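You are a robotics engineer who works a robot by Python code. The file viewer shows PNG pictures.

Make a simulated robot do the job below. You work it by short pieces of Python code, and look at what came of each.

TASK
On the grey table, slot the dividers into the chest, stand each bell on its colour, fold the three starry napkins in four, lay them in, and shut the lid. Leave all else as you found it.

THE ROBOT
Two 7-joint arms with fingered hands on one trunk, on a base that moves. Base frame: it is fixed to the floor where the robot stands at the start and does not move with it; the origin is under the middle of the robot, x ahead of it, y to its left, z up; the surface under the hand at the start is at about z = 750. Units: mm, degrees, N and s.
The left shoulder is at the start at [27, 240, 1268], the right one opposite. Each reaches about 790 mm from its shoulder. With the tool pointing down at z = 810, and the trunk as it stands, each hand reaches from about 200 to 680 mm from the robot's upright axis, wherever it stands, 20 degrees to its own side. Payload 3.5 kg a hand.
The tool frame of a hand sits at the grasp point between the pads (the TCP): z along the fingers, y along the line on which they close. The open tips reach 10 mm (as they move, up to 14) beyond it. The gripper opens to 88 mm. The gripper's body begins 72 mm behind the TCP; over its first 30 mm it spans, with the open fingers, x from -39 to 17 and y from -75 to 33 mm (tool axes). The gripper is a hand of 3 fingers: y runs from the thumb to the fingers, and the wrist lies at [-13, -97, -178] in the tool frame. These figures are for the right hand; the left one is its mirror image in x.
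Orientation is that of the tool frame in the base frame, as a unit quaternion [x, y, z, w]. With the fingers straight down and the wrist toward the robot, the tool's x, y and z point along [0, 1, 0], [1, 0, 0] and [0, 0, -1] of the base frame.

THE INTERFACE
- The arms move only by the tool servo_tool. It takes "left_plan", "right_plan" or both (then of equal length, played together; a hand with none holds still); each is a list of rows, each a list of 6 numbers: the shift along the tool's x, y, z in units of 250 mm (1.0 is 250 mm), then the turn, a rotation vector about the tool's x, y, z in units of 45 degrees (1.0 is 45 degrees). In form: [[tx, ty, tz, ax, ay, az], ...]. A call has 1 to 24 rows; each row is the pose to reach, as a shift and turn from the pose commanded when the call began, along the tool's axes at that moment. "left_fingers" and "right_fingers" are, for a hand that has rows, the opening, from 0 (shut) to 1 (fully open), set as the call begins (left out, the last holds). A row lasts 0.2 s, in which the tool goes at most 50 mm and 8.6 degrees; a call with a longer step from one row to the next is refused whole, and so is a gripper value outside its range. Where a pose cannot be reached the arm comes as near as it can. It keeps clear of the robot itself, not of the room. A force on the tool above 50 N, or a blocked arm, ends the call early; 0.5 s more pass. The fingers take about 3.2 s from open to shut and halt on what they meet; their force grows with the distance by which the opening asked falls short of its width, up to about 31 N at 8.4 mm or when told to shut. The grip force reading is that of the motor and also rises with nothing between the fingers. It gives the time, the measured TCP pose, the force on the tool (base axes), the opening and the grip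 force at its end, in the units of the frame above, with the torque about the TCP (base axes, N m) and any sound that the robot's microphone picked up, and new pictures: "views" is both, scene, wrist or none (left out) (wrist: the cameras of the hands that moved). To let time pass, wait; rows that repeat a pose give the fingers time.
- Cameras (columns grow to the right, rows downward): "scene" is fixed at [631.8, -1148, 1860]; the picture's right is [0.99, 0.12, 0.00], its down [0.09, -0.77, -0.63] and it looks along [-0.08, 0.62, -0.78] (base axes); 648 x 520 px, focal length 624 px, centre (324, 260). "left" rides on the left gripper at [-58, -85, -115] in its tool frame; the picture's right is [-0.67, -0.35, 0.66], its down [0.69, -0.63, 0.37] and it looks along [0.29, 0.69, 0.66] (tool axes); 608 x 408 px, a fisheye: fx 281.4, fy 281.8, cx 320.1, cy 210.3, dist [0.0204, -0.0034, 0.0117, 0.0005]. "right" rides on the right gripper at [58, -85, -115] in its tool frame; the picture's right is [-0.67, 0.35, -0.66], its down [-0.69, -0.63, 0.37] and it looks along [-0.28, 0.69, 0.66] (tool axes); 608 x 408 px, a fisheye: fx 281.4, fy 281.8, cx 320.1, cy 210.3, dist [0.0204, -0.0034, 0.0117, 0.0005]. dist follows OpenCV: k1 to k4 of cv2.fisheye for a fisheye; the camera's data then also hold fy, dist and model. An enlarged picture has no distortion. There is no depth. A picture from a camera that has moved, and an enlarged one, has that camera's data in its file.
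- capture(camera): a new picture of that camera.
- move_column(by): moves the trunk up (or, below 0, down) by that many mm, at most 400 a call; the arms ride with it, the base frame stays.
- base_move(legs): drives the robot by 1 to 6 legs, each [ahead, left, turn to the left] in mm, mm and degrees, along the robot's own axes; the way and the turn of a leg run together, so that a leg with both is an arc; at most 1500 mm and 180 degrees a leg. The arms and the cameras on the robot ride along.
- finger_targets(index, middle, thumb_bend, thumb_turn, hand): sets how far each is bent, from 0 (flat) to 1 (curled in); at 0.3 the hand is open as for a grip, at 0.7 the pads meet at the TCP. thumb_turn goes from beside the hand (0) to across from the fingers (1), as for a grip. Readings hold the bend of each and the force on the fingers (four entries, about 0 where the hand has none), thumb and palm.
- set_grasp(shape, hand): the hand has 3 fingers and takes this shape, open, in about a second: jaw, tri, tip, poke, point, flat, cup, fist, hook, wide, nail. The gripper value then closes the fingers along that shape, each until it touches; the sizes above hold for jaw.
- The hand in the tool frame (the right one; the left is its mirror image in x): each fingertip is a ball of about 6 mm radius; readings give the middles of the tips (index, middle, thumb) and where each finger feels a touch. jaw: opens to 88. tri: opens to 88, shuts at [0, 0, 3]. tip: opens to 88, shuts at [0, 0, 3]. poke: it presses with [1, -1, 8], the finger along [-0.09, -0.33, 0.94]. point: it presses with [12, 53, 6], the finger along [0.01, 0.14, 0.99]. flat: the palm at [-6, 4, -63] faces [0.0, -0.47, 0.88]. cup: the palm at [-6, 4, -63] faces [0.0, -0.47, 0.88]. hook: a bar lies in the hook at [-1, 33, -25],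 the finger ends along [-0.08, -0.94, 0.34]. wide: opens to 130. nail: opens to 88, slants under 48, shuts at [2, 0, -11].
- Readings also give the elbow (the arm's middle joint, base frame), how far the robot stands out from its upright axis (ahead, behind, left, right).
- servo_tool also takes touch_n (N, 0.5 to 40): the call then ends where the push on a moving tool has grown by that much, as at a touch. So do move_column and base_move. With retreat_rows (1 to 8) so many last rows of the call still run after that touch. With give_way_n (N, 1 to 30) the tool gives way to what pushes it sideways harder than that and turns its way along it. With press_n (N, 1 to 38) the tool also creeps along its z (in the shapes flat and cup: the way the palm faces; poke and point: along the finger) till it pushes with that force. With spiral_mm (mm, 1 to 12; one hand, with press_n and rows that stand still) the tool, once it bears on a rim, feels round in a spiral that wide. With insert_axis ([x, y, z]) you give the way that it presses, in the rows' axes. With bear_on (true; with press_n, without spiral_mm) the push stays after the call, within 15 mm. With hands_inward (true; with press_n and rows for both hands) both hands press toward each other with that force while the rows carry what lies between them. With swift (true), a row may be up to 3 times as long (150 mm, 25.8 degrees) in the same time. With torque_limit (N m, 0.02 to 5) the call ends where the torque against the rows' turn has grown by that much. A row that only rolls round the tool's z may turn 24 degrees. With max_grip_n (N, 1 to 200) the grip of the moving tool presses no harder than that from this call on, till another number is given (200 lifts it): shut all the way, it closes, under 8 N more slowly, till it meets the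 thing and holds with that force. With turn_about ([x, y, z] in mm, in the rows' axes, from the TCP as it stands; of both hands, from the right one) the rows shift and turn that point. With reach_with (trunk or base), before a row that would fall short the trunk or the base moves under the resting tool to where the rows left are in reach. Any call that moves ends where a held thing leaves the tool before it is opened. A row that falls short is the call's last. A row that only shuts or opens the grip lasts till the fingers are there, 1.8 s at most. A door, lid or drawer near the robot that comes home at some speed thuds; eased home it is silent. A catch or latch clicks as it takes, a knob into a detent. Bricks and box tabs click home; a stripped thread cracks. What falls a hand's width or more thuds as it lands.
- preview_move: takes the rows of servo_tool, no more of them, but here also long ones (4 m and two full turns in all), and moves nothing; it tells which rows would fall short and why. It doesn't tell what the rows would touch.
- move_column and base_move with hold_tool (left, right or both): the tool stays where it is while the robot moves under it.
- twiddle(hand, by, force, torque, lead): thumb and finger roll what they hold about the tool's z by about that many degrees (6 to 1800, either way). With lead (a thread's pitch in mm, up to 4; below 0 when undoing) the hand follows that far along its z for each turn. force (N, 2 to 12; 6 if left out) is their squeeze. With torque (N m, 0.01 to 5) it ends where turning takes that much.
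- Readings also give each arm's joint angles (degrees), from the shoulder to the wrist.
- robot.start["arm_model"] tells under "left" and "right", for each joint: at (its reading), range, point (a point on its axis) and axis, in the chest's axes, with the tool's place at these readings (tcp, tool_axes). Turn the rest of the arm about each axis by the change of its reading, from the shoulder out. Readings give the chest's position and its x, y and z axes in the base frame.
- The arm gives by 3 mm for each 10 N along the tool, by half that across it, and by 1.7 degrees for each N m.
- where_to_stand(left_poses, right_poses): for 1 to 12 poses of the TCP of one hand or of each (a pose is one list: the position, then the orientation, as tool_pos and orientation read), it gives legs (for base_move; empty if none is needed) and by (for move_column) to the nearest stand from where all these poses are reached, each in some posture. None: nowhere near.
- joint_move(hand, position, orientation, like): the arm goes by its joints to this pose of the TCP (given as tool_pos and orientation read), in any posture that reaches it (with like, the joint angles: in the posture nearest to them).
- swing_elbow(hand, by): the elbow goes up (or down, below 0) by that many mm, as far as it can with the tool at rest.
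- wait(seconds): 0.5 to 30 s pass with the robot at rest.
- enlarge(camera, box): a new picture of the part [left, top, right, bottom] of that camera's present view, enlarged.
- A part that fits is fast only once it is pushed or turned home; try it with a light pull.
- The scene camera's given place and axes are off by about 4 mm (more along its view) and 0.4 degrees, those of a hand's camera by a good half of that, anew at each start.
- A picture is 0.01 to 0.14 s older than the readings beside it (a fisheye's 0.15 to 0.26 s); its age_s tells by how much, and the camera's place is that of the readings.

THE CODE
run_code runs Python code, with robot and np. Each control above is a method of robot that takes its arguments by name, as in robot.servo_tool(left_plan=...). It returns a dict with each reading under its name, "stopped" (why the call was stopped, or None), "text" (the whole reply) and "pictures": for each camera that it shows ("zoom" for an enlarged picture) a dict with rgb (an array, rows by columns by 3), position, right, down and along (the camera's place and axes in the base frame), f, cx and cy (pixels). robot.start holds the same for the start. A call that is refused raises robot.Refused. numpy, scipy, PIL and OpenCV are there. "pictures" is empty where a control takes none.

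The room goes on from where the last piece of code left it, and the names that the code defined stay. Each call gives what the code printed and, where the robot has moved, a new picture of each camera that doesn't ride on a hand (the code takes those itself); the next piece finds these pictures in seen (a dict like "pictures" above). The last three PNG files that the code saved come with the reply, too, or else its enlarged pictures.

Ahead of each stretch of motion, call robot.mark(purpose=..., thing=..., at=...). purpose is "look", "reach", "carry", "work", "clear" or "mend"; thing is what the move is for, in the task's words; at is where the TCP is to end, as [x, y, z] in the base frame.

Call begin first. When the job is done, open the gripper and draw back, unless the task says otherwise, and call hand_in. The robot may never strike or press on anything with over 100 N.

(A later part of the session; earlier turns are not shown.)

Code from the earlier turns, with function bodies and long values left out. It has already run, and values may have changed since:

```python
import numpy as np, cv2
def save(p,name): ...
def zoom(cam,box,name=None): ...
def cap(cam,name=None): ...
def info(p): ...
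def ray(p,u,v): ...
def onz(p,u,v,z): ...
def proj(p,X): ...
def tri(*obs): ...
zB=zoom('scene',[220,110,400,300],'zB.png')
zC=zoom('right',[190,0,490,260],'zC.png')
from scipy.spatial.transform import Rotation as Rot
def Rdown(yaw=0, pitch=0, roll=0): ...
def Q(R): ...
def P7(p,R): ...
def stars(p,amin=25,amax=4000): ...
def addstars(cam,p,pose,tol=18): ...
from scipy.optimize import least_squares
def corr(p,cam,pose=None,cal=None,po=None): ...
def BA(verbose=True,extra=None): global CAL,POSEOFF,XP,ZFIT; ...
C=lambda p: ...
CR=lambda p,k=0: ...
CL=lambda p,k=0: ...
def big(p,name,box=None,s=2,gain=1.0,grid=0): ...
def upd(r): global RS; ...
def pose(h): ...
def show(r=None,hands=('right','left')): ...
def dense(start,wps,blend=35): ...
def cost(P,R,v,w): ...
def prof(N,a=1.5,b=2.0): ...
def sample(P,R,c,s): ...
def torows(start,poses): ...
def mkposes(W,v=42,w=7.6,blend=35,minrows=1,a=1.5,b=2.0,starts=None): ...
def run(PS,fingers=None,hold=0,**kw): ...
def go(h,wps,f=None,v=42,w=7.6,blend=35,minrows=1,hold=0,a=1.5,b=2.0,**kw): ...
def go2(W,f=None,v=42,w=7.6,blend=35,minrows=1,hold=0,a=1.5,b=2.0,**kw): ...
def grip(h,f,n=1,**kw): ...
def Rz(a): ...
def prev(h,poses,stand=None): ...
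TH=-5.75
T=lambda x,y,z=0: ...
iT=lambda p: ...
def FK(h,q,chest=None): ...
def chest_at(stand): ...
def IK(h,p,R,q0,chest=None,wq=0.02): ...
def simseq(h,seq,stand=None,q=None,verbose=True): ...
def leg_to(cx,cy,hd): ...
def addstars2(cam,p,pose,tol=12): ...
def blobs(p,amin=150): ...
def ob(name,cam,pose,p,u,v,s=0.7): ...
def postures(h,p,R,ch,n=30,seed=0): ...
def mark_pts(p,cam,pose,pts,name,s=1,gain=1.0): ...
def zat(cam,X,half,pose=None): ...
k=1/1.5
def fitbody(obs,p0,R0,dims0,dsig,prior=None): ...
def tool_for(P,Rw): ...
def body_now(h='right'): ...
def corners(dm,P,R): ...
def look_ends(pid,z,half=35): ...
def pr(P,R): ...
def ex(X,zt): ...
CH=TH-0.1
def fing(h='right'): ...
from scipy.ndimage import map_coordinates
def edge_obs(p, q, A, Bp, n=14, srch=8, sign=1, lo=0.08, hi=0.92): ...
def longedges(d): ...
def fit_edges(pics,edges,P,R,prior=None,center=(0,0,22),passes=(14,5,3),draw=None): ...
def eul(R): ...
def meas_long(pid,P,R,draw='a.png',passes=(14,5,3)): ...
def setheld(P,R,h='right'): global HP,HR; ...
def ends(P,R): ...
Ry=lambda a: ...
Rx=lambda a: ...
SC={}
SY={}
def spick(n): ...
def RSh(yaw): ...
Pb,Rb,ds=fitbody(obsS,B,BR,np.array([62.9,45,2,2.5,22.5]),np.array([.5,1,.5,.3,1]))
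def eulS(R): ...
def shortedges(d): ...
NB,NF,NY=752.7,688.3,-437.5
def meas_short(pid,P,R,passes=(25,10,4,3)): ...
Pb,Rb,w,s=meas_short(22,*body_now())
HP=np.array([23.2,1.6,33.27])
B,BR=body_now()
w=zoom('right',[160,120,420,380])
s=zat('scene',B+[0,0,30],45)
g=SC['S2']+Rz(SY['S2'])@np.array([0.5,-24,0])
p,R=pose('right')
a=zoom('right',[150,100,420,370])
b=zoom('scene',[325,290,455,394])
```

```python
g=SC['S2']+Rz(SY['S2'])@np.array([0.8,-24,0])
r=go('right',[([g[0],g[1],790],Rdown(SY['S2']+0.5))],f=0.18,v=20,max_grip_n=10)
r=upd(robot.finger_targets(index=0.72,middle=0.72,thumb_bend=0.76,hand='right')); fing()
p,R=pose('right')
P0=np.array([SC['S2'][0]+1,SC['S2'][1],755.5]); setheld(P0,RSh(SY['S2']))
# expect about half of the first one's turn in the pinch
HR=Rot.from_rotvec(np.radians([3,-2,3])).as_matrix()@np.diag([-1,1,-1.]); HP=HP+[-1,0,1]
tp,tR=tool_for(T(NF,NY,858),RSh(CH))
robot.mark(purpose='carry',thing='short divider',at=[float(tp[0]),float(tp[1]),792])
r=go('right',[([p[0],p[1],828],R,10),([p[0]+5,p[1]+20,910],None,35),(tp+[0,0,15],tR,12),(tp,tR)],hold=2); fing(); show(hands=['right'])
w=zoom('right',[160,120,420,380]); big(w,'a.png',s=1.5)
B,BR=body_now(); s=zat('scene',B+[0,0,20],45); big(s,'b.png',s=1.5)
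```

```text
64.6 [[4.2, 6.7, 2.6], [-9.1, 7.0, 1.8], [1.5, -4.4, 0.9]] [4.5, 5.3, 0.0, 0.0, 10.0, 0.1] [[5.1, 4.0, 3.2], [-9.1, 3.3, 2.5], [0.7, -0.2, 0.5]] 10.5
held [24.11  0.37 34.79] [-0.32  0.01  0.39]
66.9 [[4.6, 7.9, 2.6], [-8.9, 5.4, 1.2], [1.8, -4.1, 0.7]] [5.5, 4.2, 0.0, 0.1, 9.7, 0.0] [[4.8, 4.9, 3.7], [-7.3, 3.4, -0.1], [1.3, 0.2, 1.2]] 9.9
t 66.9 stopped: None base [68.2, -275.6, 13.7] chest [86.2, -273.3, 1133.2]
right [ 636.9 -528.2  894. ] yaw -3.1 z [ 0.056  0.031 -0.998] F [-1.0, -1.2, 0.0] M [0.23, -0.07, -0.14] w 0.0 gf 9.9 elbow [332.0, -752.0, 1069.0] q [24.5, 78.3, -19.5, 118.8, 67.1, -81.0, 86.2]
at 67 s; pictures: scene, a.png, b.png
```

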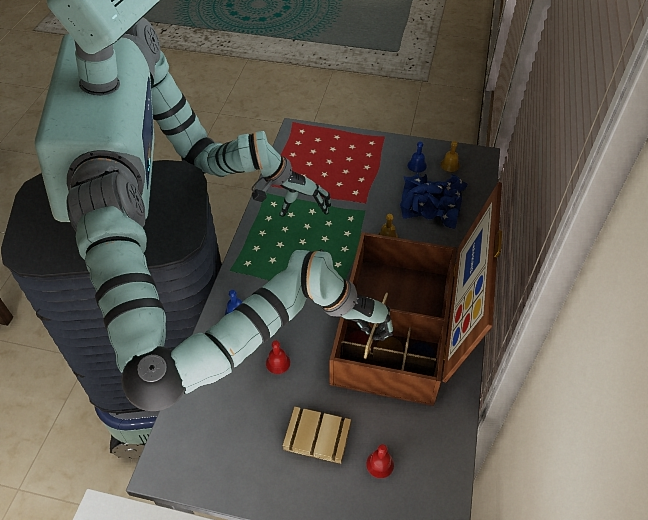

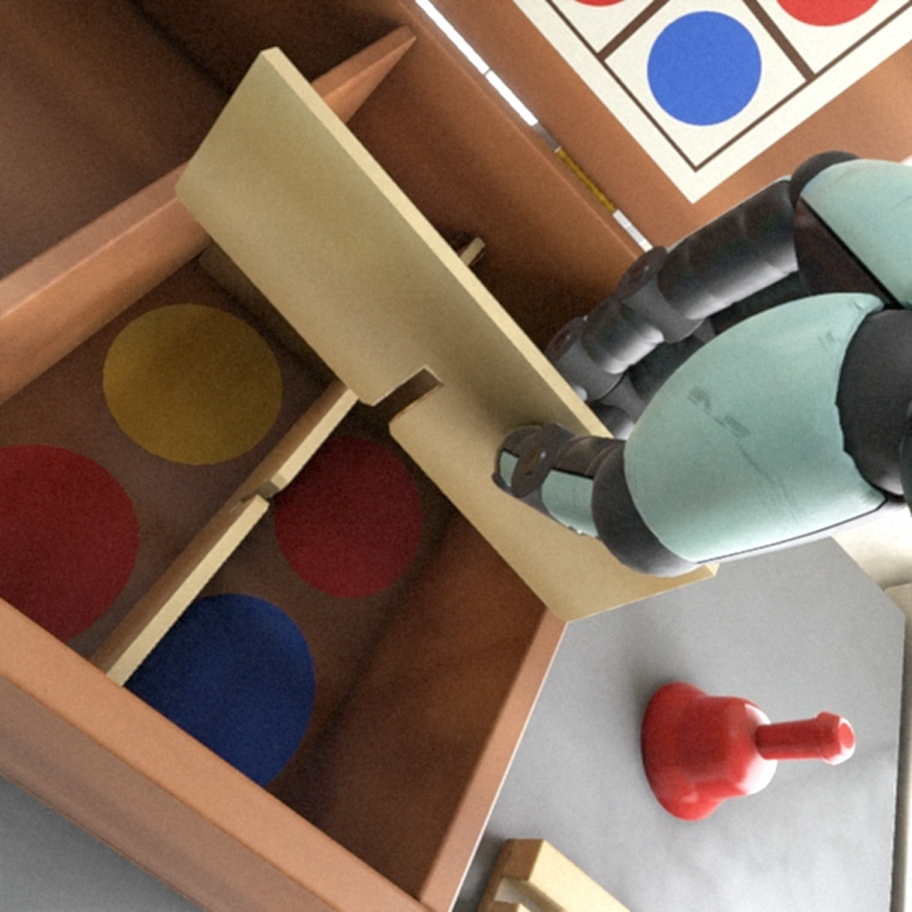

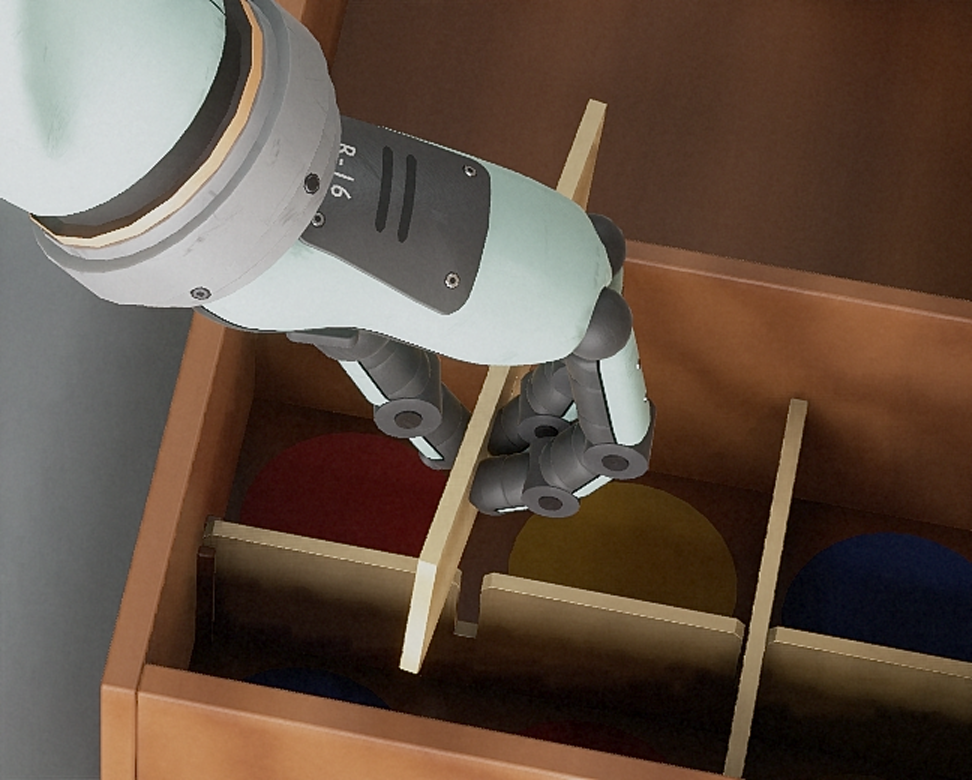

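```python
W,S=CR(w,24),C(s)
obsS=[(W,260*k,51*k,lambda d:[-d[0],-2,d[1]],1),(W,277*k,46*k,lambda d:[-d[0],2,d[1]],1.5),(W,175*k,188*k,lambda d:[-d[0],-2,d[2]],1.5),(W,177*k,198*k,lambda d:[-d[0]+d[2],-2,0],1.5),
(W,426*k,366*k,lambda d:[-d[3],-2,d[4]],1),(W,442*k,385*k,lambda d:[d[3],-2,d[4]],1),(W,560*k,618*k,lambda d:[d[0]-d[2],-2,0],1.5),(W,568*k,621*k,lambda d:[d[0],-2,d[2]],1.5),(W,714*k,576*k,lambda d:[d[0],-2,d[1]],1.5),
(S,589*k,99*k,lambda d:[-d[0],-2,d[1]],1.5),(S,606*k,104*k,lambda d:[-d[0],2,d[1]],1.5),(S,419*k,560*k,lambda d:[d[0],-2,d[1]],1.5),(S,437*k,565*k,lambda d:[d[0],2,d[1]],1.5),(S,400*k,668*k,lambda d:[d[0],-2,d[2]],1.5),(S,417*k,673*k,lambda d:[d[0],2,d[2]],1.5)]
Pb,Rb,_=fitbody(obsS,B,BR,ds,np.full(5,.1)); print(iT(Pb),eulS(Rb)); setheld(Pb,Rb)
r=go('right',[tool_for(T(NF+.3,NY,853),RSh(CH))+(2,),tool_for(T(NF+.3,NY,792),RSh(CH))],v=12,w=3.5,hold=1); fing(); show(hands=['right'])
Pb,Rb,w,s=meas_short(25,*body_now(),passes=(10,5,3)); print(iT(Pb),eulS(Rb))
```

```text
res [ 0.  -0.1 -0.3 -0.1 -0.5 -0.6 -0.1 -0.3 -0.2 -0.2 -0.3 -0.9  0.1 -0.4
  0.8 -0.   0.6 -1.  -0.3  0.4 -0.1  0.6 -0.9  0.2 -0.6  0.7 -0.8  0.4
 -0.3  0.8 -0.7  0.1  0.   0.2 -0. ] sd [0.24 0.14 0.22 0.19 0.38 0.15 0.08 0.1  0.09 0.09 0.1 ]
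[ 690.105 -437.538  859.862] [-6.84 -1.37 -2.32]
held [22.82  2.77 35.14] [ 5.37 -3.37  9.73]
69.1 [[4.6, 7.9, 2.6], [-8.9, 5.4, 1.2], [1.8, -4.1, 0.7]] [5.5, 4.2, 0.1, 0.1, 9.8, 0.0] [[4.5, 5.7, 3.4], [-8.5, 3.2, 1.3], [1.1, 0.4, 1.0]] 9.7
t 69.1 stopped: None base [68.1, -275.6, 13.7] chest [86.3, -273.1, 1133.2]
right [ 637.6 -529.   825.3] yaw 3.8 z [ 0.098  0.059 -0.993] F [-1.1, -0.9, 0.5] M [0.35, -0.09, -0.07] w 0.0 gf 9.7 elbow [311.0, -750.0, 1026.0] q [16.4, 71.5, -20.5, 113.8, 52.4, -64.4, 73.7]
n 30 med res 0.06 sd [0.35 0.2  0.41 0.46 0.41 0.53]
[ 690.023 -436.697  790.972] [-0.87 -0.4  -0.4 ]
at 69 s; pictures: scene, a.png, b.png
```

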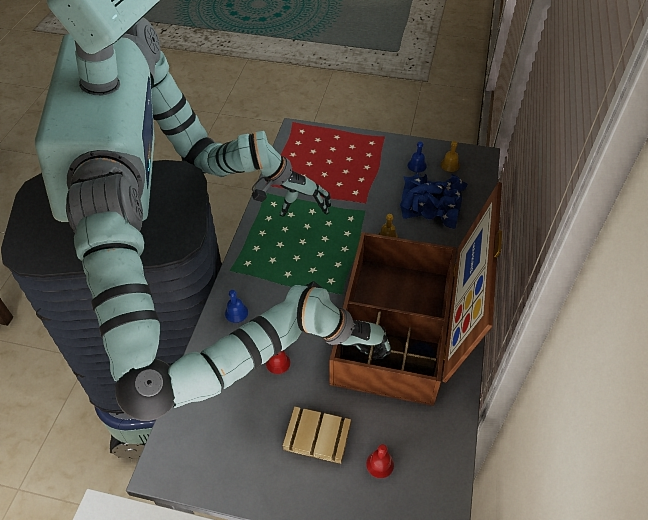

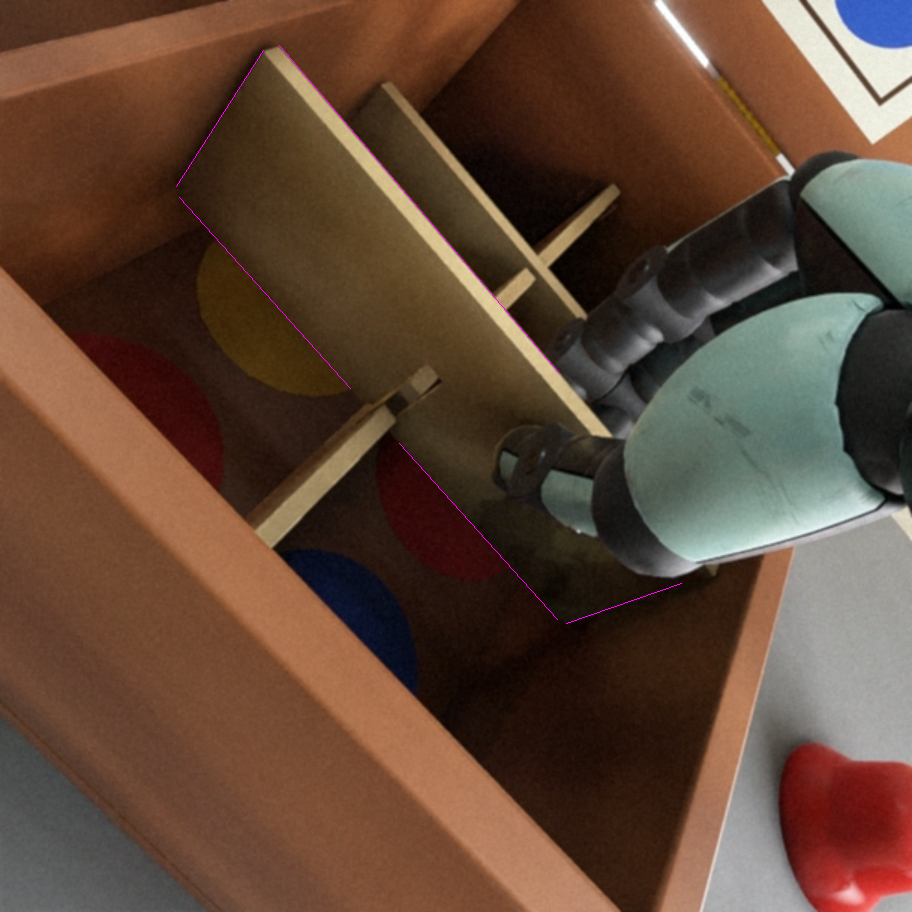

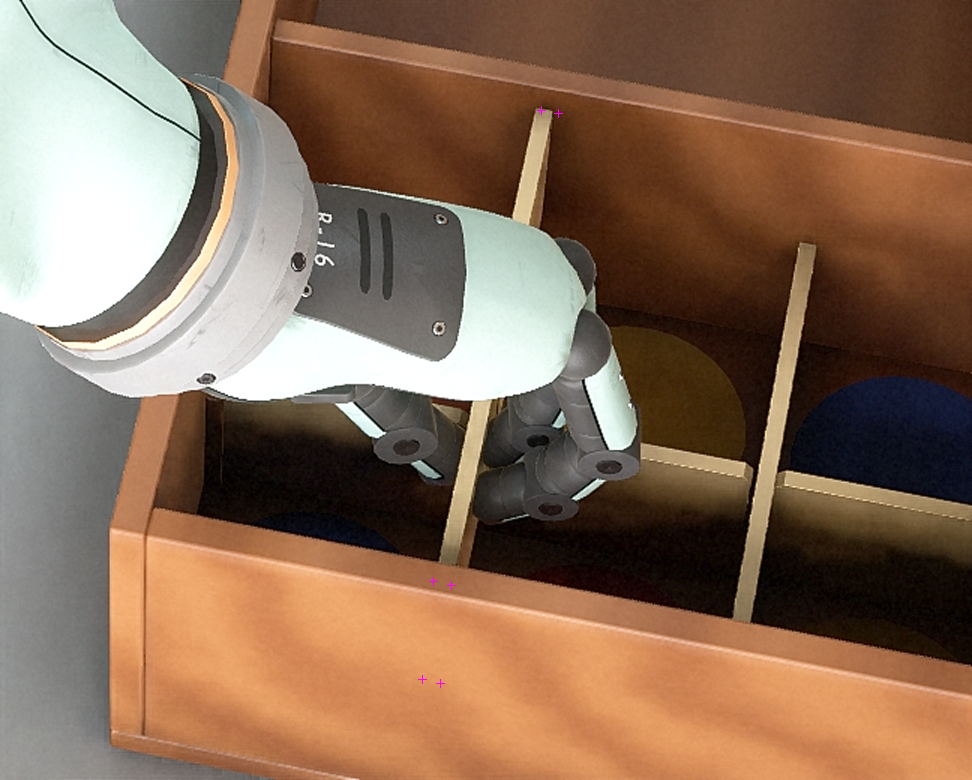

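```python
r=go('right',[tool_for(T(NF-0.2,NY,755.5),RSh(CH))],v=5,touch_n=6); show(hands=['right']); fing()
B,BR=body_now(); print(iT(B),eulS(BR))
w=zoom('right',[160,120,420,380]); big(w,'a.png',s=1.5,gain=1.5); s=zat('scene',B+[0,0,30],45); big(s,'b.png',s=1.5,gain=1.5)
# bells: knob centre from the scene camera (knob widest at about z=820)
e1s=zoom('scene',[355,435,405,485]); big(e1s,'c.png',s=1)
print('red2 base',onz(C(e1s),326,312,752),'knob',[onz(C(e1s),352,146,z) for z in (818,822,826)])
print('blue1 top',tri((C(zB),112,499),(CR(zC),63,582)))
```

```text
t 71.1 stopped: None base [68.2, -275.6, 13.7] chest [85.6, -272.7, 1133.3]
right [ 636.  -529.3  791. ] yaw 4.0 z [ 0.098  0.059 -0.993] F [-1.1, 0.2, 4.4] M [0.06, -0.15, 0.04] w 0.0 gf 10.6 elbow [305.0, -743.0, 1004.0] q [15.0, 67.4, -22.3, 110.4, 46.8, -60.8, 71.9]
71.1 [[4.6, 7.9, 2.6], [-8.9, 5.4, 1.2], [1.8, -4.1, 0.7]] [5.7, 4.7, 0.0, 0.1, 10.6, 0.0] [[5.8, 4.8, 3.1], [-8.3, 3.3, 1.0], [1.8, 0.6, 1.1]] 10.6
[ 687.794 -437.613  757.551] [0.25 0.09 0.23]
red2 base [ 674.368 -717.44   752.   ] knob [array([ 674.294, -714.422,  818.   ]), array([ 674.135, -716.081,  822.   ]), array([ 673.977, -717.74 ,  826.   ])]
blue1 top (array([ 345.4, -421.2,  824.4]), [0.1, 0.1])
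at 71 s; pictures: scene, a.png, b.png, c.png
```

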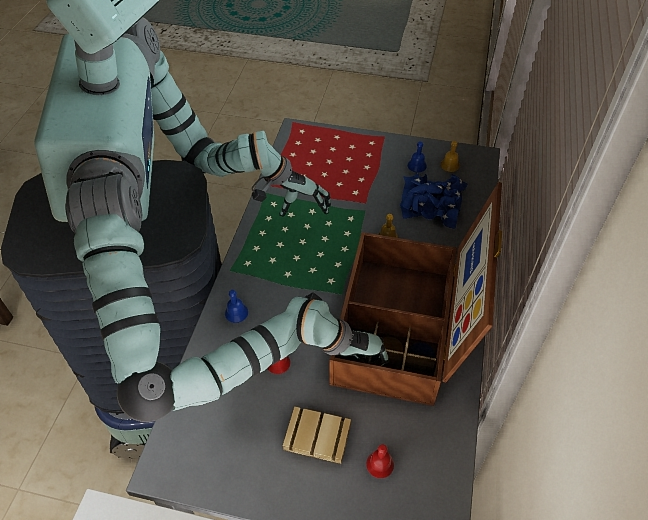

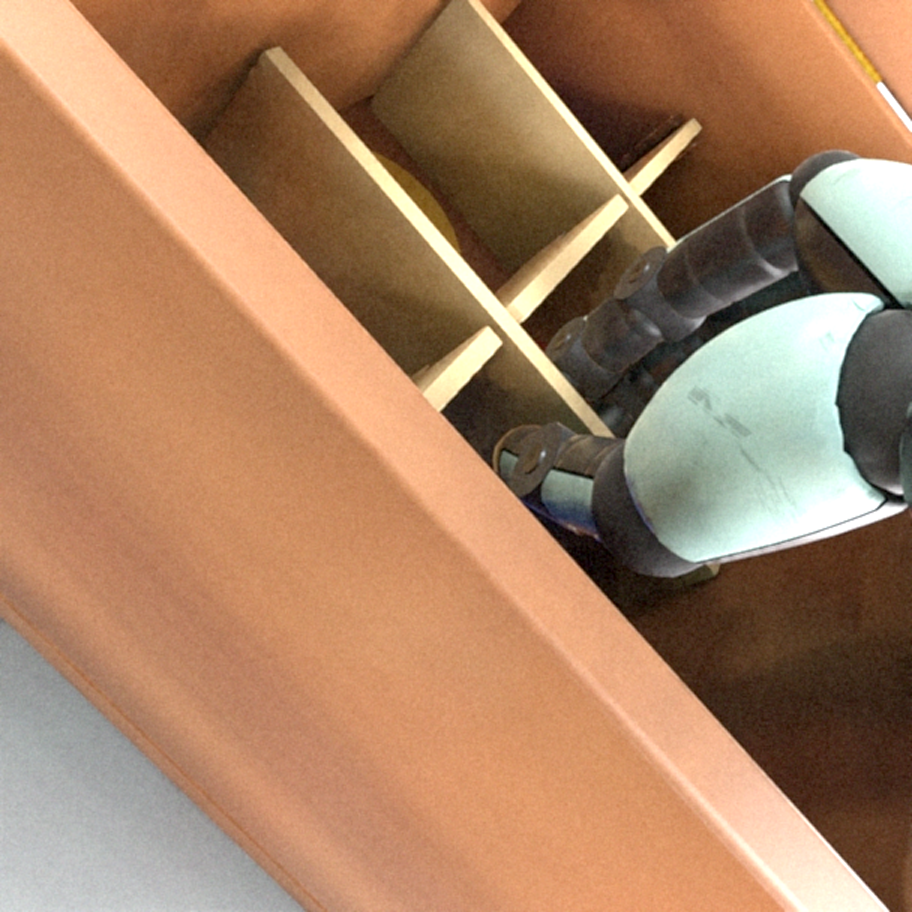

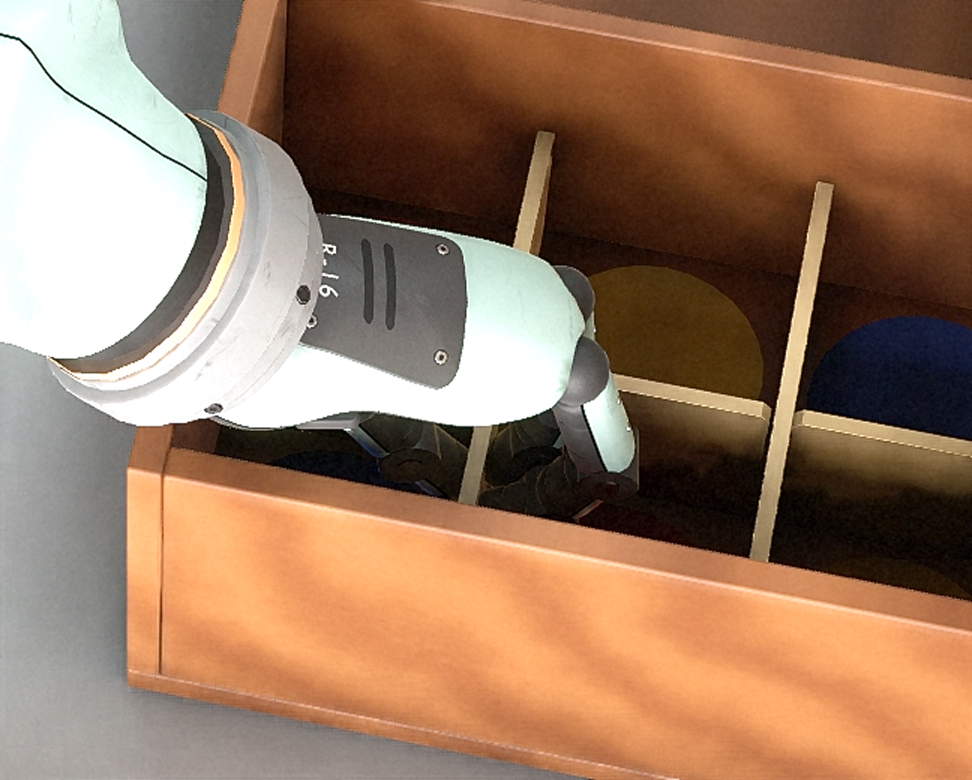

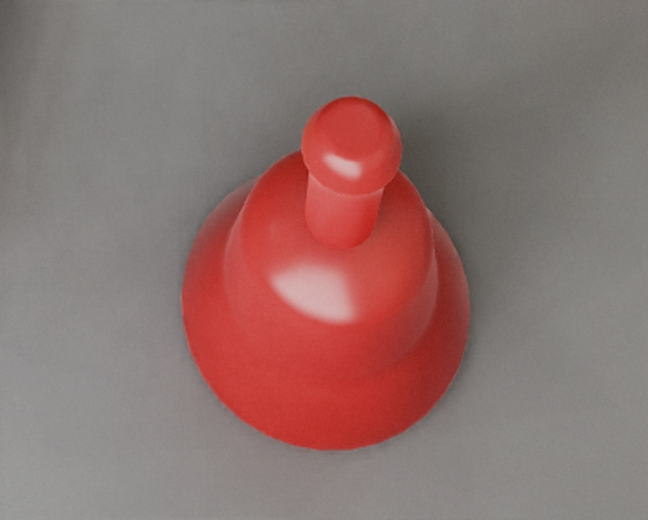

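```python
pT=np.array([636.9,-528.2,894.]); zz=np.array([0.056,0.031,-0.998]); yy=Rz(-3.1)[:,0]; yy=yy-zz*(yy@zz); yy/=np.linalg.norm(yy); RT=np.array([np.cross(yy,zz),yy,zz]).T
def ontool(q,u,v,x):
    o,d=ray(q,u,v); o=RT.T@(o-pT); d=RT.T@d; return (o+d*(x-o[0])/d[0]).round(1)
for n,(u,v,x) in dict(tip=(492,487,-9),DIP=(549,502,-16),PIP=(617,462,-19),PIPout=(647,466,-19),MCP=(603,320,-14),thIP=(408,420,-7),thIPout=(375,415,-7),thMCP=(335,345,-8),thout=(338,358,-3),thenar=(288,338,-8)).items(): print(n,ontool(S,u*k,v*k,x))
e2s=zoom('scene',[400,132,470,182]); E=C(e2s)
def onaxis(q,u,v,P):
    o,d=ray(q,u,v); t=((P-o)[:2]@d[:2])/(d[:2]@d[:2]); return o+t*d
b2=onz(E,158.5,340,752); y2=onz(E,464.5,334,752); print('blue2',b2,'yellow2',y2)
for n,(u,v) in dict(top=(187,126),ring=(186,149),hb=(175,228)).items(): print(n,onaxis(E,u,v,b2))
for n,(u,v) in dict(top=(503,120),ring=(502,143),hb=(487,222)).items(): print(n,onaxis(E,u,v,y2))
print('dia',np.linalg.norm(onz(E,70,335,752)-onz(E,248,345,752)),np.linalg.norm(onz(E,156,147,822)-onz(E,217,151,822)),np.linalg.norm(onz(E,157,200,805)-onz(E,202,203,805)))
a=zoom('scene',[215,280,305,385]); big(a,'a.png',s=1.5); nearS=a
b=zoom('scene',[370,205,410,240]); big(b,'b.png',s=1); y1S=b
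```

```text
tip [-9.   6.7  0.4]
DIP [-16.   19.5  -8.3]
PIP [-19.   33.6 -32.7]
PIPout [-19.   39.7 -32.5]
MCP [-14.   29.5 -77.8]
thIP [ -7.  -11.  -19.2]
thIPout [ -7.  -17.9 -19.7]
thMCP [ -8.  -25.5 -46.9]
thout [ -3.  -25.9 -33.9]
thenar [ -8.  -35.2 -47.5]
blue2 [716.204  87.638 752.   ] yellow2 [801.73  100.204 752.   ]
top [715.431  87.689 829.675]
ring [716.062  87.647 821.69 ]
hb [716.221  87.636 793.451]
top [800.517 100.367 829.493]
ring [801.463 100.24  821.614]
hb [801.707 100.207 793.419]
dia 49.9282216850946 16.532318613435177 12.290059052384546
at 71 s; pictures: a.png, b.png
```

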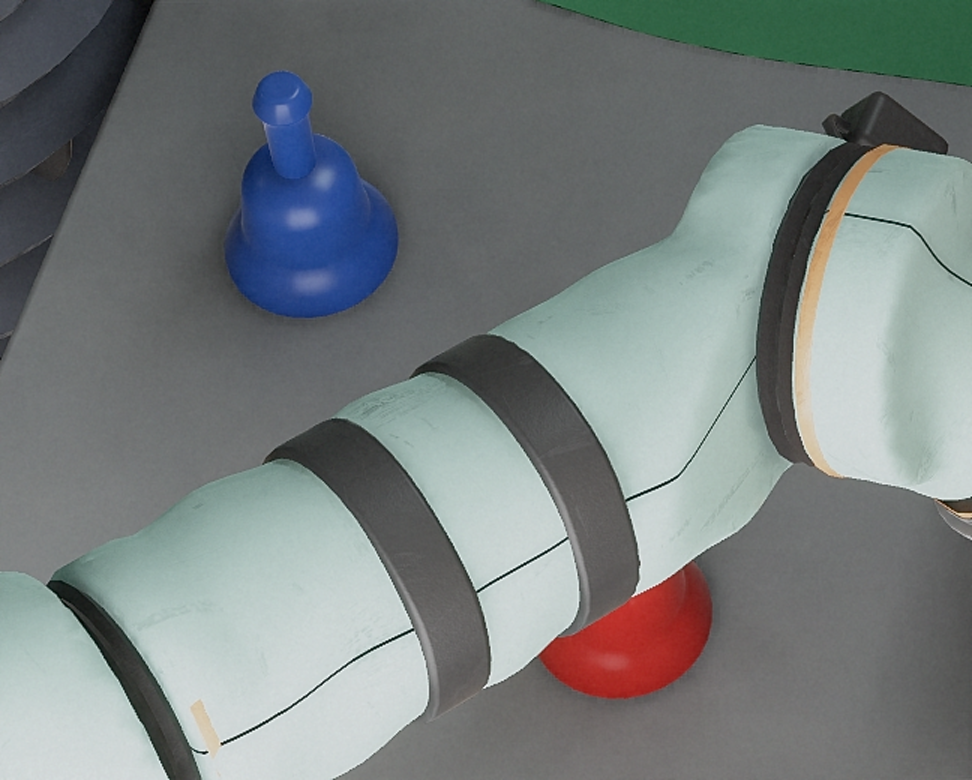

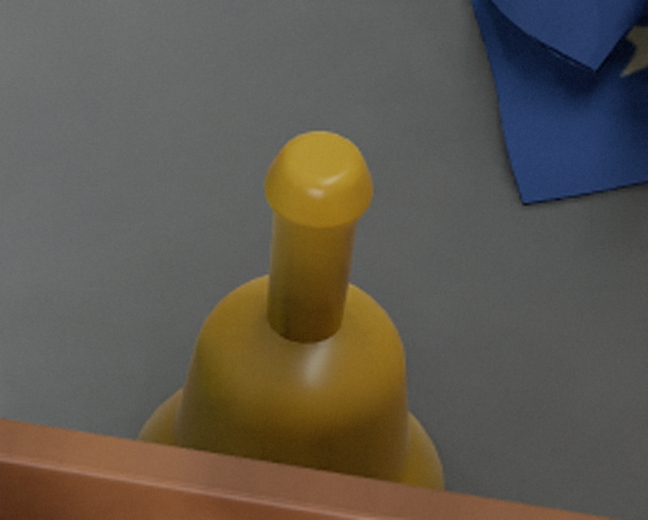

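```python
N=C(nearS)
BELL=dict(red2=np.array([674.2,-716.5]),blue1=onz(N,282*k,99*k,821.7)[:2],yellow1=onz(C(y1S),319,186,821.7)[:2],blue2=b2[:2],yellow2=y2[:2],red1=np.array([455.0,-531.5]))
print(BELL, onz(N,312*k,243*k,752))
CELL=dict(FL=T(656.2,-404.3),ML=T(720.6,-404.3),BL=T(785,-404.3),FR=T(656.2,-470.7),MR=T(720.6,-470.7),BR=T(785,-470.7))
ZG=815.5; DZ=7.8
def at_bell(h,xy,R,z): 
    off=np.array([-1.5 if h=='right' else 1.5,-0.5,0]); return np.array([xy[0],xy[1],z])-R@off,R
tests=[at_bell('right',BELL['red2'],Rdown(TH+10),ZG),at_bell('right',CELL['MR'],Rdown(TH+30),ZG+DZ),at_bell('right',BELL['red1'],Rdown(TH+10),880),at_bell('right',BELL['red1'],Rdown(TH+10),ZG),at_bell('right',CELL['FL'],Rdown(TH-15),920),at_bell('right',CELL['FL'],Rdown(TH-15),ZG+DZ),at_bell('right',BELL['yellow1'],Rdown(TH+70),900),at_bell('right',BELL['yellow1'],Rdown(TH+70),ZG),at_bell('right',CELL['BR'],Rdown(TH+95),930),at_bell('right',CELL['BR'],Rdown(TH+95),ZG+DZ)]
print(prev('right',tests)['text'])
robot.mark(purpose='clear',thing='short divider',at=[636,-529,880])
p,R=pose('right')
r=run({'right':[(p+[0,0,1],R)]*3},{'right':0.22})
g,Rg=at_bell('right',BELL['red2'],Rdown(TH+10),ZG); robot.mark(purpose='reach',thing='red bell',at=[float(x) for x in g])
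p,R=pose('right')
r=go('right',[([p[0]+2,p[1],835],R,10),([p[0]+5,p[1]-10,888],Rdown(TH+8),25),([g[0],g[1]+10,882],Rg,25),([g[0],g[1],848],Rg)],f=0.33,hold=1); show(hands=['right'])
a=zoom('right',[200,140,420,360]); 
mark_pts(a,'right',26,[np.r_[BELL['red2'],830]]+[np.r_[BELL['red2']+25*np.array([np.cos(t),np.sin(t)]),751] for t in np.arange(0,6.28,.5)],'a.png',s=1.5)
b=zoom('scene',[325,290,455,394]); big(b,'c.png',s=1.5,gain=1.5)
```

```text
{'red2': array([ 674.2, -716.5]), 'blue1': array([ 345.15 , -421.734]), 'yellow1': array([ 654.412, -170.563]), 'blue2': array([716.204,  87.638]), 'yellow2': array([801.73 , 100.204]), 'red1': array([ 455. , -531.5])} [ 345.629 -422.539  752.   ]
right hand would fall short: row 3, 4, 6, 7, 8, 9, 10 (row 3: joint 4 at its end (1 is at the shoulder); short by 18.0 mm and 2.0 degrees; another posture of the arm reaches the last pose; with reach_with the robot looks for a place from which the rows are in reach)
right fingertips at the last pose, as now bent (base frame): [[728.0, -539.0, 818.0], [742.0, -541.0, 820.0], [731.0, -551.0, 820.0]]
t 74.6 stopped: None base [68.1, -275.6, 13.7] chest [86.2, -273.4, 1133.2]
right [ 674.8 -715.2  848. ] yaw 4.2 z [-0.007 -0.002 -1.   ] F [-1.4, -0.1, -0.3] M [0.16, -0.26, -0.14] w 29.2 gf 0.0 elbow [299.0, -771.0, 1086.0] q [11.5, 83.3, -12.4, 85.1, 88.6, -50.2, 26.9]
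at 75 s; pictures: scene, a.png, c.png
```

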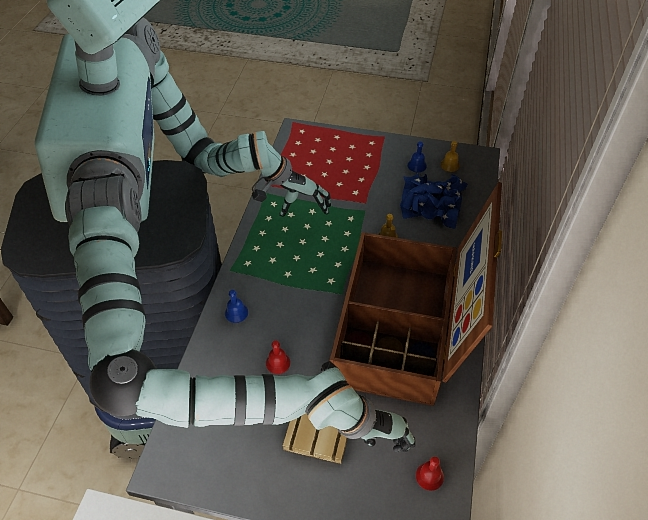

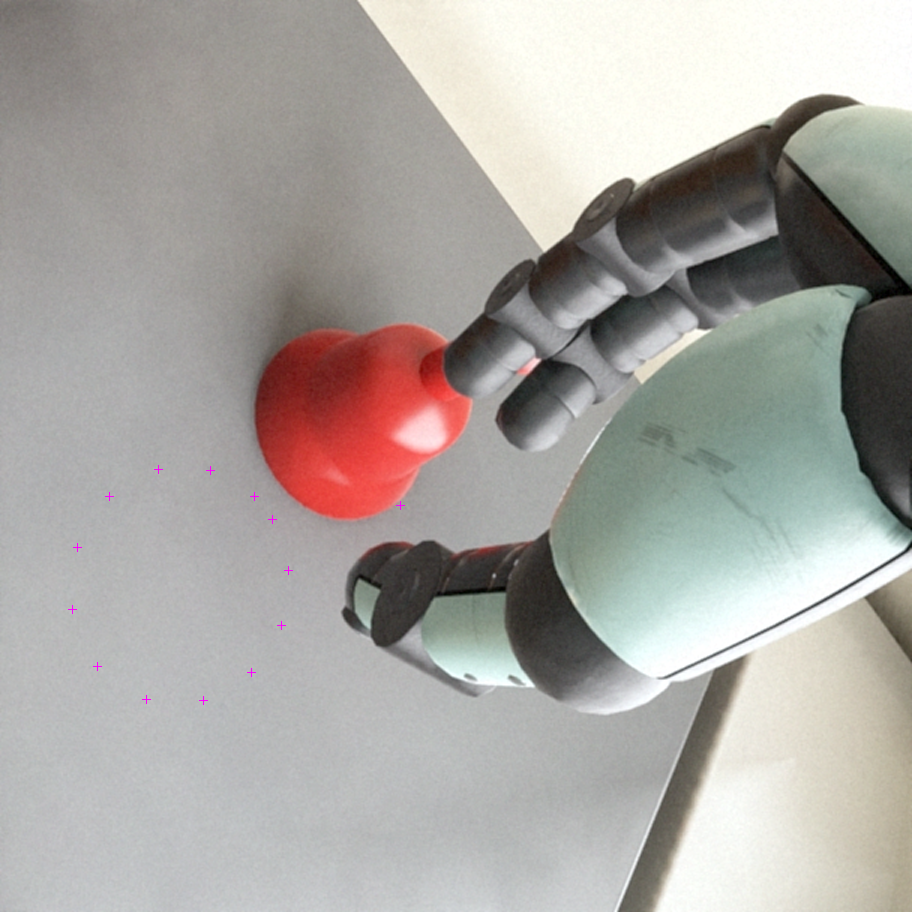

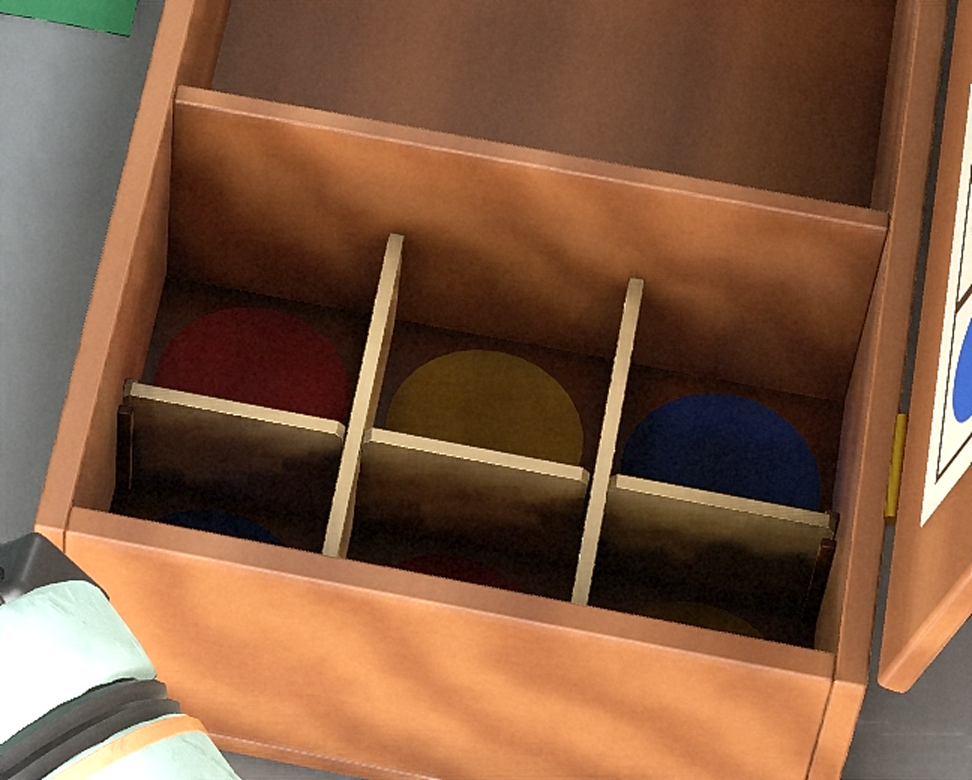

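```python
print(r['text'])
e=zoom('scene',[405,447,455,497]); big(e,'a.png',s=1); red2S=e
f=zoom('scene',[215,110,510,400]); big(f,'b.png',s=1.5)
```

```text
time: 74.6
left_tool_pos: [460.0, -181.9, 828.3]
left_orientation: [0.618, 0.786, 0.0, -0.003]
left_ft_force: [0.6, 0.1, -1.0]
left_moment: [-0.08, 0.02, 0.08]
left_grip_width: 87.6
left_grasp_force: 0.1
left_shape: jaw
left_bend: [0.3, 0.3, 0.3, 0.97]
left_finger forces: [0.0, 0.0, 0.1, 0.1, 0.0, 0.0]
left_fingertips: [[-4.7, 49.0, 1.7], [8.1, 50.3, 2.9], [0.8, -50.3, 1.2]]
left_joint angles: [26.4, -1.1, -40.3, 118.0, 30.7, -132.4, 89.3]
left_elbow: [180.0, -38.0, 846.0]
right_tool_pos: [674.8, -715.2, 848.0]
right_orientation: [0.681, 0.733, -0.003, -0.002]
right_ft_force: [-1.4, -0.1, -0.3]
right_moment: [0.16, -0.26, -0.14]
right_grip_width: 29.2
right_grasp_force: 0.0
right_shape: jaw
right_bend: [0.57, 0.57, 0.57, 1.0]
right_finger forces: [0.1, 0.1, 0.0, 0.0, 0.1, 0.0]
right_fingertips: [[5.5, 20.7, 3.1], [-9.7, 20.0, 3.5], [-0.4, -21.0, 2.1]]
right_joint angles: [11.5, 83.3, -12.4, 85.1, 88.6, -50.2, 26.9]
right_elbow: [299.0, -771.0, 1086.0]
right joints allow a turn about the tool's z of: [140.0, -80.0]
trunk travel left (down, up): [-210.0, 244.0]
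robot x, y, heading: [68.1, -275.6, 13.7]
stands out: [540.0, 230.0, 300.0, 620.0]
chest position: [86.2, -273.4, 1133.2]
chest axes: [[0.959, 0.2344, -0.1592], [-0.2371, 0.9715, 0.0019], [0.1551, 0.036, 0.9872]]
at 75 s; pictures: a.png, b.png
```

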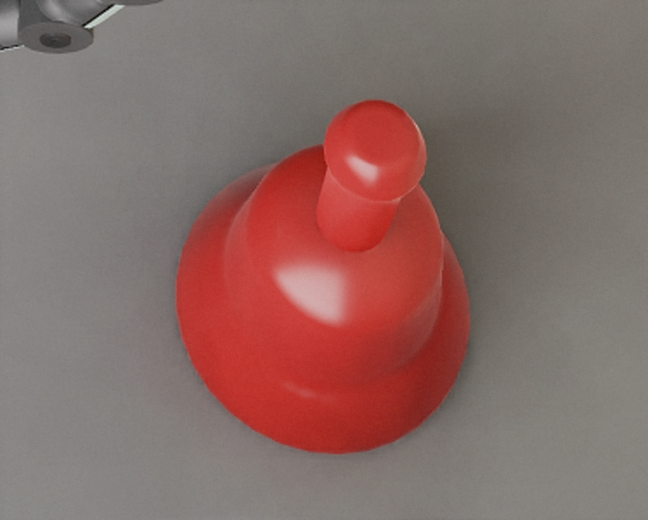

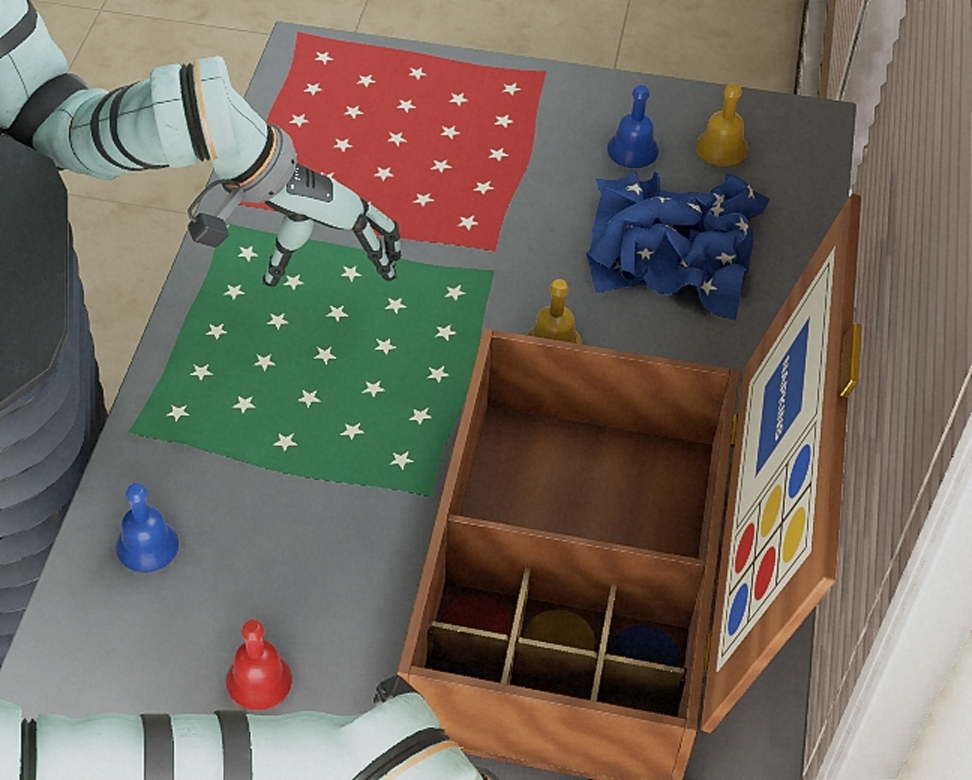

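```python
BELL['red2']=(onz(C(red2S),375,150,823)[:2]+onz(C(red2S),323,308,752)[:2])/2; print(BELL['red2'],onz(C(red2S),375,150,823))
def A(xy,yaw,z,h='right'): return at_bell(h,xy,Rdown(TH+yaw),z)
def chk(h,seq,stand=None):
    t=prev(h,seq,stand)['text']; print(t.split('\n')[0])
s1=[A(BELL['red2'],0,850),A(BELL['red2'],0,ZG),A(BELL['red2'],0,925),A(CELL['MR'],30,925),A(CELL['MR'],30,ZG+DZ),A(CELL['MR'],30,890)]
s2=[A(BELL['red1'],55,880),A(BELL['red1'],55,ZG),A(BELL['red1'],55,925),A(CELL['FL'],-10,925),A(CELL['FL'],-10,ZG+DZ),A(CELL['FL'],-10,890)]
s3=[A(BELL['yellow1'],70,890),A(BELL['yellow1'],70,ZG),A(BELL['yellow1'],70,925),A(CELL['BR'],95,925),A(CELL['BR'],95,ZG+DZ)]
chk('right',s1); chk('right',s1+s2); chk('right',s1+s2+s3); chk('right',s1+s3)
simseq('right',s1+s2+s3);
```

```text
[ 763.792 -727.612] [ 763.586 -727.481  823.   ]
every row is in reach
every row is in reach
every row is in reach
every row is in reach
[ 764. -726.  850.] err 0.0/0.0 [ 39.  69. -21.  58.  82. -60.  26.] elbow [ 381. -713. 1048.]
[ 764. -726.  816.] err 0.0/0.0 [ 38.  66. -22.  55.  80. -55.  23.] elbow [ 383. -704. 1032.]
[ 764. -726.  925.] err 0.0/0.0 [ 42.  75. -20.  63.  88. -69.  31.] elbow [ 380. -724. 1083.]
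[ 670. -539.  925.] err 0.0/0.0 [ 31.  80. -19. 103.  91. -68.  36.] elbow [ 347. -748. 1088.]
[ 670. -539.  823.] err 0.0/0.0 [ 25.  70. -22.  98.  77. -59.  31.] elbow [ 340. -735. 1029.]
[ 670. -539.  890.] err 0.0/0.0 [ 28.  77. -20. 102.  86. -65.  35.] elbow [ 344. -745. 1068.]
[ 454. -530.  880.] err 0.0/0.0 [-29.  74.  24. 137.  93. -60.  11.] elbow [ 179. -794. 1074.]
[ 454. -530.  816.] err 0.0/0.0 [-24.  67.  10. 132.  83. -57.   5.] elbow [ 172. -782. 1029.]
[ 454. -530.  925.] err 0.0/0.0 [-31.  76.  35. 139. 103. -66.  14.] elbow [ 181. -797. 1090.]
[ 613. -467.  925.] err 0.0/0.0 [  40.   66.  -25.  124.   82. -122.  118.] elbow [ 388. -700. 1034.]
[ 613. -467.  823.] err 0.0/0.0 [  31.   59.  -32.  118.   59. -106.  111.] elbow [ 363. -695.  985.]
[ 613. -467.  890.] err 0.0/0.0 [  37.   64.  -28.  123.   74. -117.  116.] elbow [ 380. -700. 1018.]
[ 653. -169.  890.] err 0.0/0.0 [ 64.  28. -37.  80.  81. -84.  21.] elbow [ 467. -494.  998.]
[ 653. -169.  816.] err 0.0/0.0 [ 58.  24. -39.  74.  74. -74.  12.] elbow [ 448. -489.  966.]
[ 653. -169.  925.] err 0.0/0.0 [ 67.  29. -37.  82.  85. -87.  24.] elbow [ 476. -494. 1017.]
[ 732. -546.  925.] err 0.0/0.0 [  62.   54.  -13.   42.  128. -122.  -40.] elbow [ 460. -622. 1066.]
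[ 732. -546.  823.] err 0.0/0.0 [  61.   47.  -13.   28.  117. -110.  -60.] elbow [ 463. -596. 1038.]
at 75 s; pictures: scene
```

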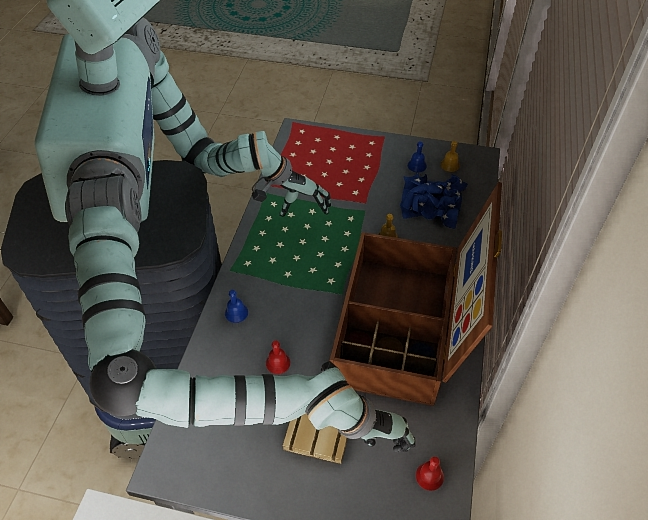

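```python
def cmask(p,col):
    im=cv2.GaussianBlur(np.asarray(p['rgb']).astype(np.float32),(0,0),1.0); r_,g_,b_=im[...,0]+1,im[...,1]+1,im[...,2]+1
    if col=='r': m=(r_>1.55*g_)&(r_>1.55*b_)&(b_>0.78*g_)
    if col=='b': m=(b_>1.4*r_)&(b_>1.15*g_)
    if col=='y': m=(g_>1.55*b_)&(g_>0.64*r_)&(r_>1.7*b_)
    return cv2.morphologyEx(m.astype(np.uint8),cv2.MORPH_OPEN,np.ones((3,3),np.uint8))
def bell_base(cam,col,guess,name='a.png',half=70,srch=14):
    # fit the base rim (r=25) at the guessed height from the brightness/colour edge facing the camera
    p=zat(cam,np.array(guess)+[0,0,15],half); q=corr(p,cam); z=guess[2]+1.5
    im=cv2.GaussianBlur(np.asarray(p['rgb']).astype(np.float32),(0,0),1.0)
    c=np.array(guess[:2],float); toc=(q['position'][:2]-c); a0=np.arctan2(toc[1],toc[0]); pts=[]
    for t in a0+np.radians(np.arange(-85,86,5)):
        rs=np.arange(25-srch,25+srch,.2); uv=np.array([proj(q,np.r_[c+r_*np.array([np.cos(t),np.sin(t)]),z]) for r_ in rs])
        if (uv<2).any() or (uv[:,0]>im.shape[1]-3).any() or (uv[:,1]>im.shape[0]-3).any(): continue
        pr=np.array([map_coordinates(im[...,j],[uv[:,1],uv[:,0]],order=1) for j in range(3)]).T
        f={'r':pr[:,0]-pr[:,1],'b':pr[:,2]-pr[:,0],'y':pr[:,1]-pr[:,2]}[col]
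        g=-np.gradient(f); i=int(np.argmax(g))
        if g[i]>1.5: pts.append(c+rs[i]*np.array([np.cos(t),np.sin(t)]))
    pts=np.array(pts); best=None
    for dx in np.arange(-srch,srch,.5):
        for dy in np.arange(-srch,srch,.5):
            e=np.abs(np.linalg.norm(pts-c-[dx,dy],axis=1)-25); sc=np.minimum(e,1.2).sum()
            if best is None or sc<best[0]: best=(sc,c+[dx,dy],(e<1).sum())
    s=least_squares(lambda x:np.linalg.norm(pts-x,axis=1)-25,best[1],loss='cauchy',f_scale=.4); c=s.x
    if name: mark_pts(p,cam,None,[np.r_[c+25*np.array([np.cos(t),np.sin(t)]),z] for t in np.arange(0,6.28,.35)],name,gain=1.1)
    print('bell base',c.round(1),'inliers',best[2],'/',len(pts)); return c
g,Rg=A(BELL['red2'],0,ZG); robot.mark(purpose='reach',thing='red bell',at=[float(x) for x in g])
r=go('right',[(g+[-25,3,40],Rg,15),(g+[0,0,31],Rg)],hold=1); show(hands=['right'])
c=bell_base('right','r',np.r_[BELL['red2'],750])
```

```text
t 75.9 stopped: None base [68.1, -275.6, 13.7] chest [87.0, -273.2, 1133.1]
right [ 765.1 -726.   846.9] yaw -5.6 z [ 0.     0.003 -1.   ] F [-1.8, -0.1, 1.5] M [0.11, -0.01, -0.25] w 29.2 gf 0.0 elbow [378.1, -715.0, 1049.0] q [38.1, 69.5, -21.4, 59.3, 81.7, -59.6, 27.0]
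bell base [ 767.7 -727. ] inliers 35 / 35
at 76 s; pictures: scene, a.png
```

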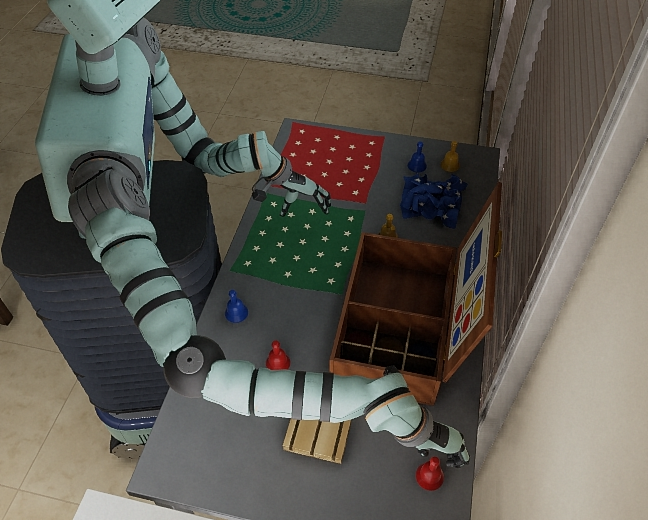

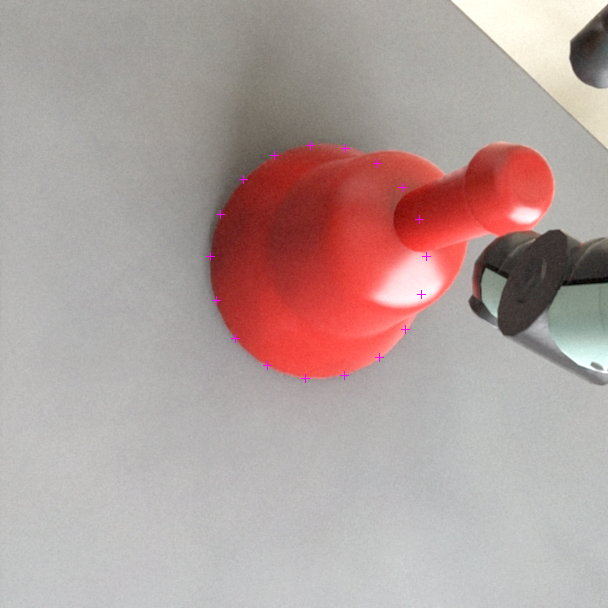

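```python
c=bell_base('scene','r',np.r_[BELL['red2'],750],half=25,name='b.png')
if np.linalg.norm(c-BELL['red2'])<2.5:
    r=go('right',[(g,Rg)],v=18,max_grip_n=10)
    r=upd(robot.finger_targets(index=0.72,middle=0.72,thumb_bend=0.76,hand='right')); fing(); show(hands=['right'])
    a=zoom('right',[200,160,400,360]); big(a,'a.png',s=1.2)
```

```text
bell base [ 763.6 -727.3] inliers 28 / 28
78.2 [[5.7, 13.9, 3.9], [-8.6, 10.0, 3.4], [2.2, -5.2, 1.5]] [4.5, 5.1, 0.1, 0.0, 7.8, 0.0] [[3.9, 11.4, 4.1], [-6.1, 7.5, 2.9], [1.1, -0.5, 0.5]] 9.2
t 78.2 stopped: None base [68.2, -275.6, 13.7] chest [86.7, -273.3, 1133.2]
right [ 764.6 -726.3  815.6] yaw -5.6 z [ 0.003 -0.    -1.   ] F [-0.3, -1.1, 1.4] M [0.2, -0.03, 0.0] w 4.2 gf 9.2 elbow [379.0, -708.0, 1034.0] q [37.4, 66.5, -22.0, 56.2, 79.3, -55.4, 24.3]
at 78 s; pictures: scene, b.png, a.png
```

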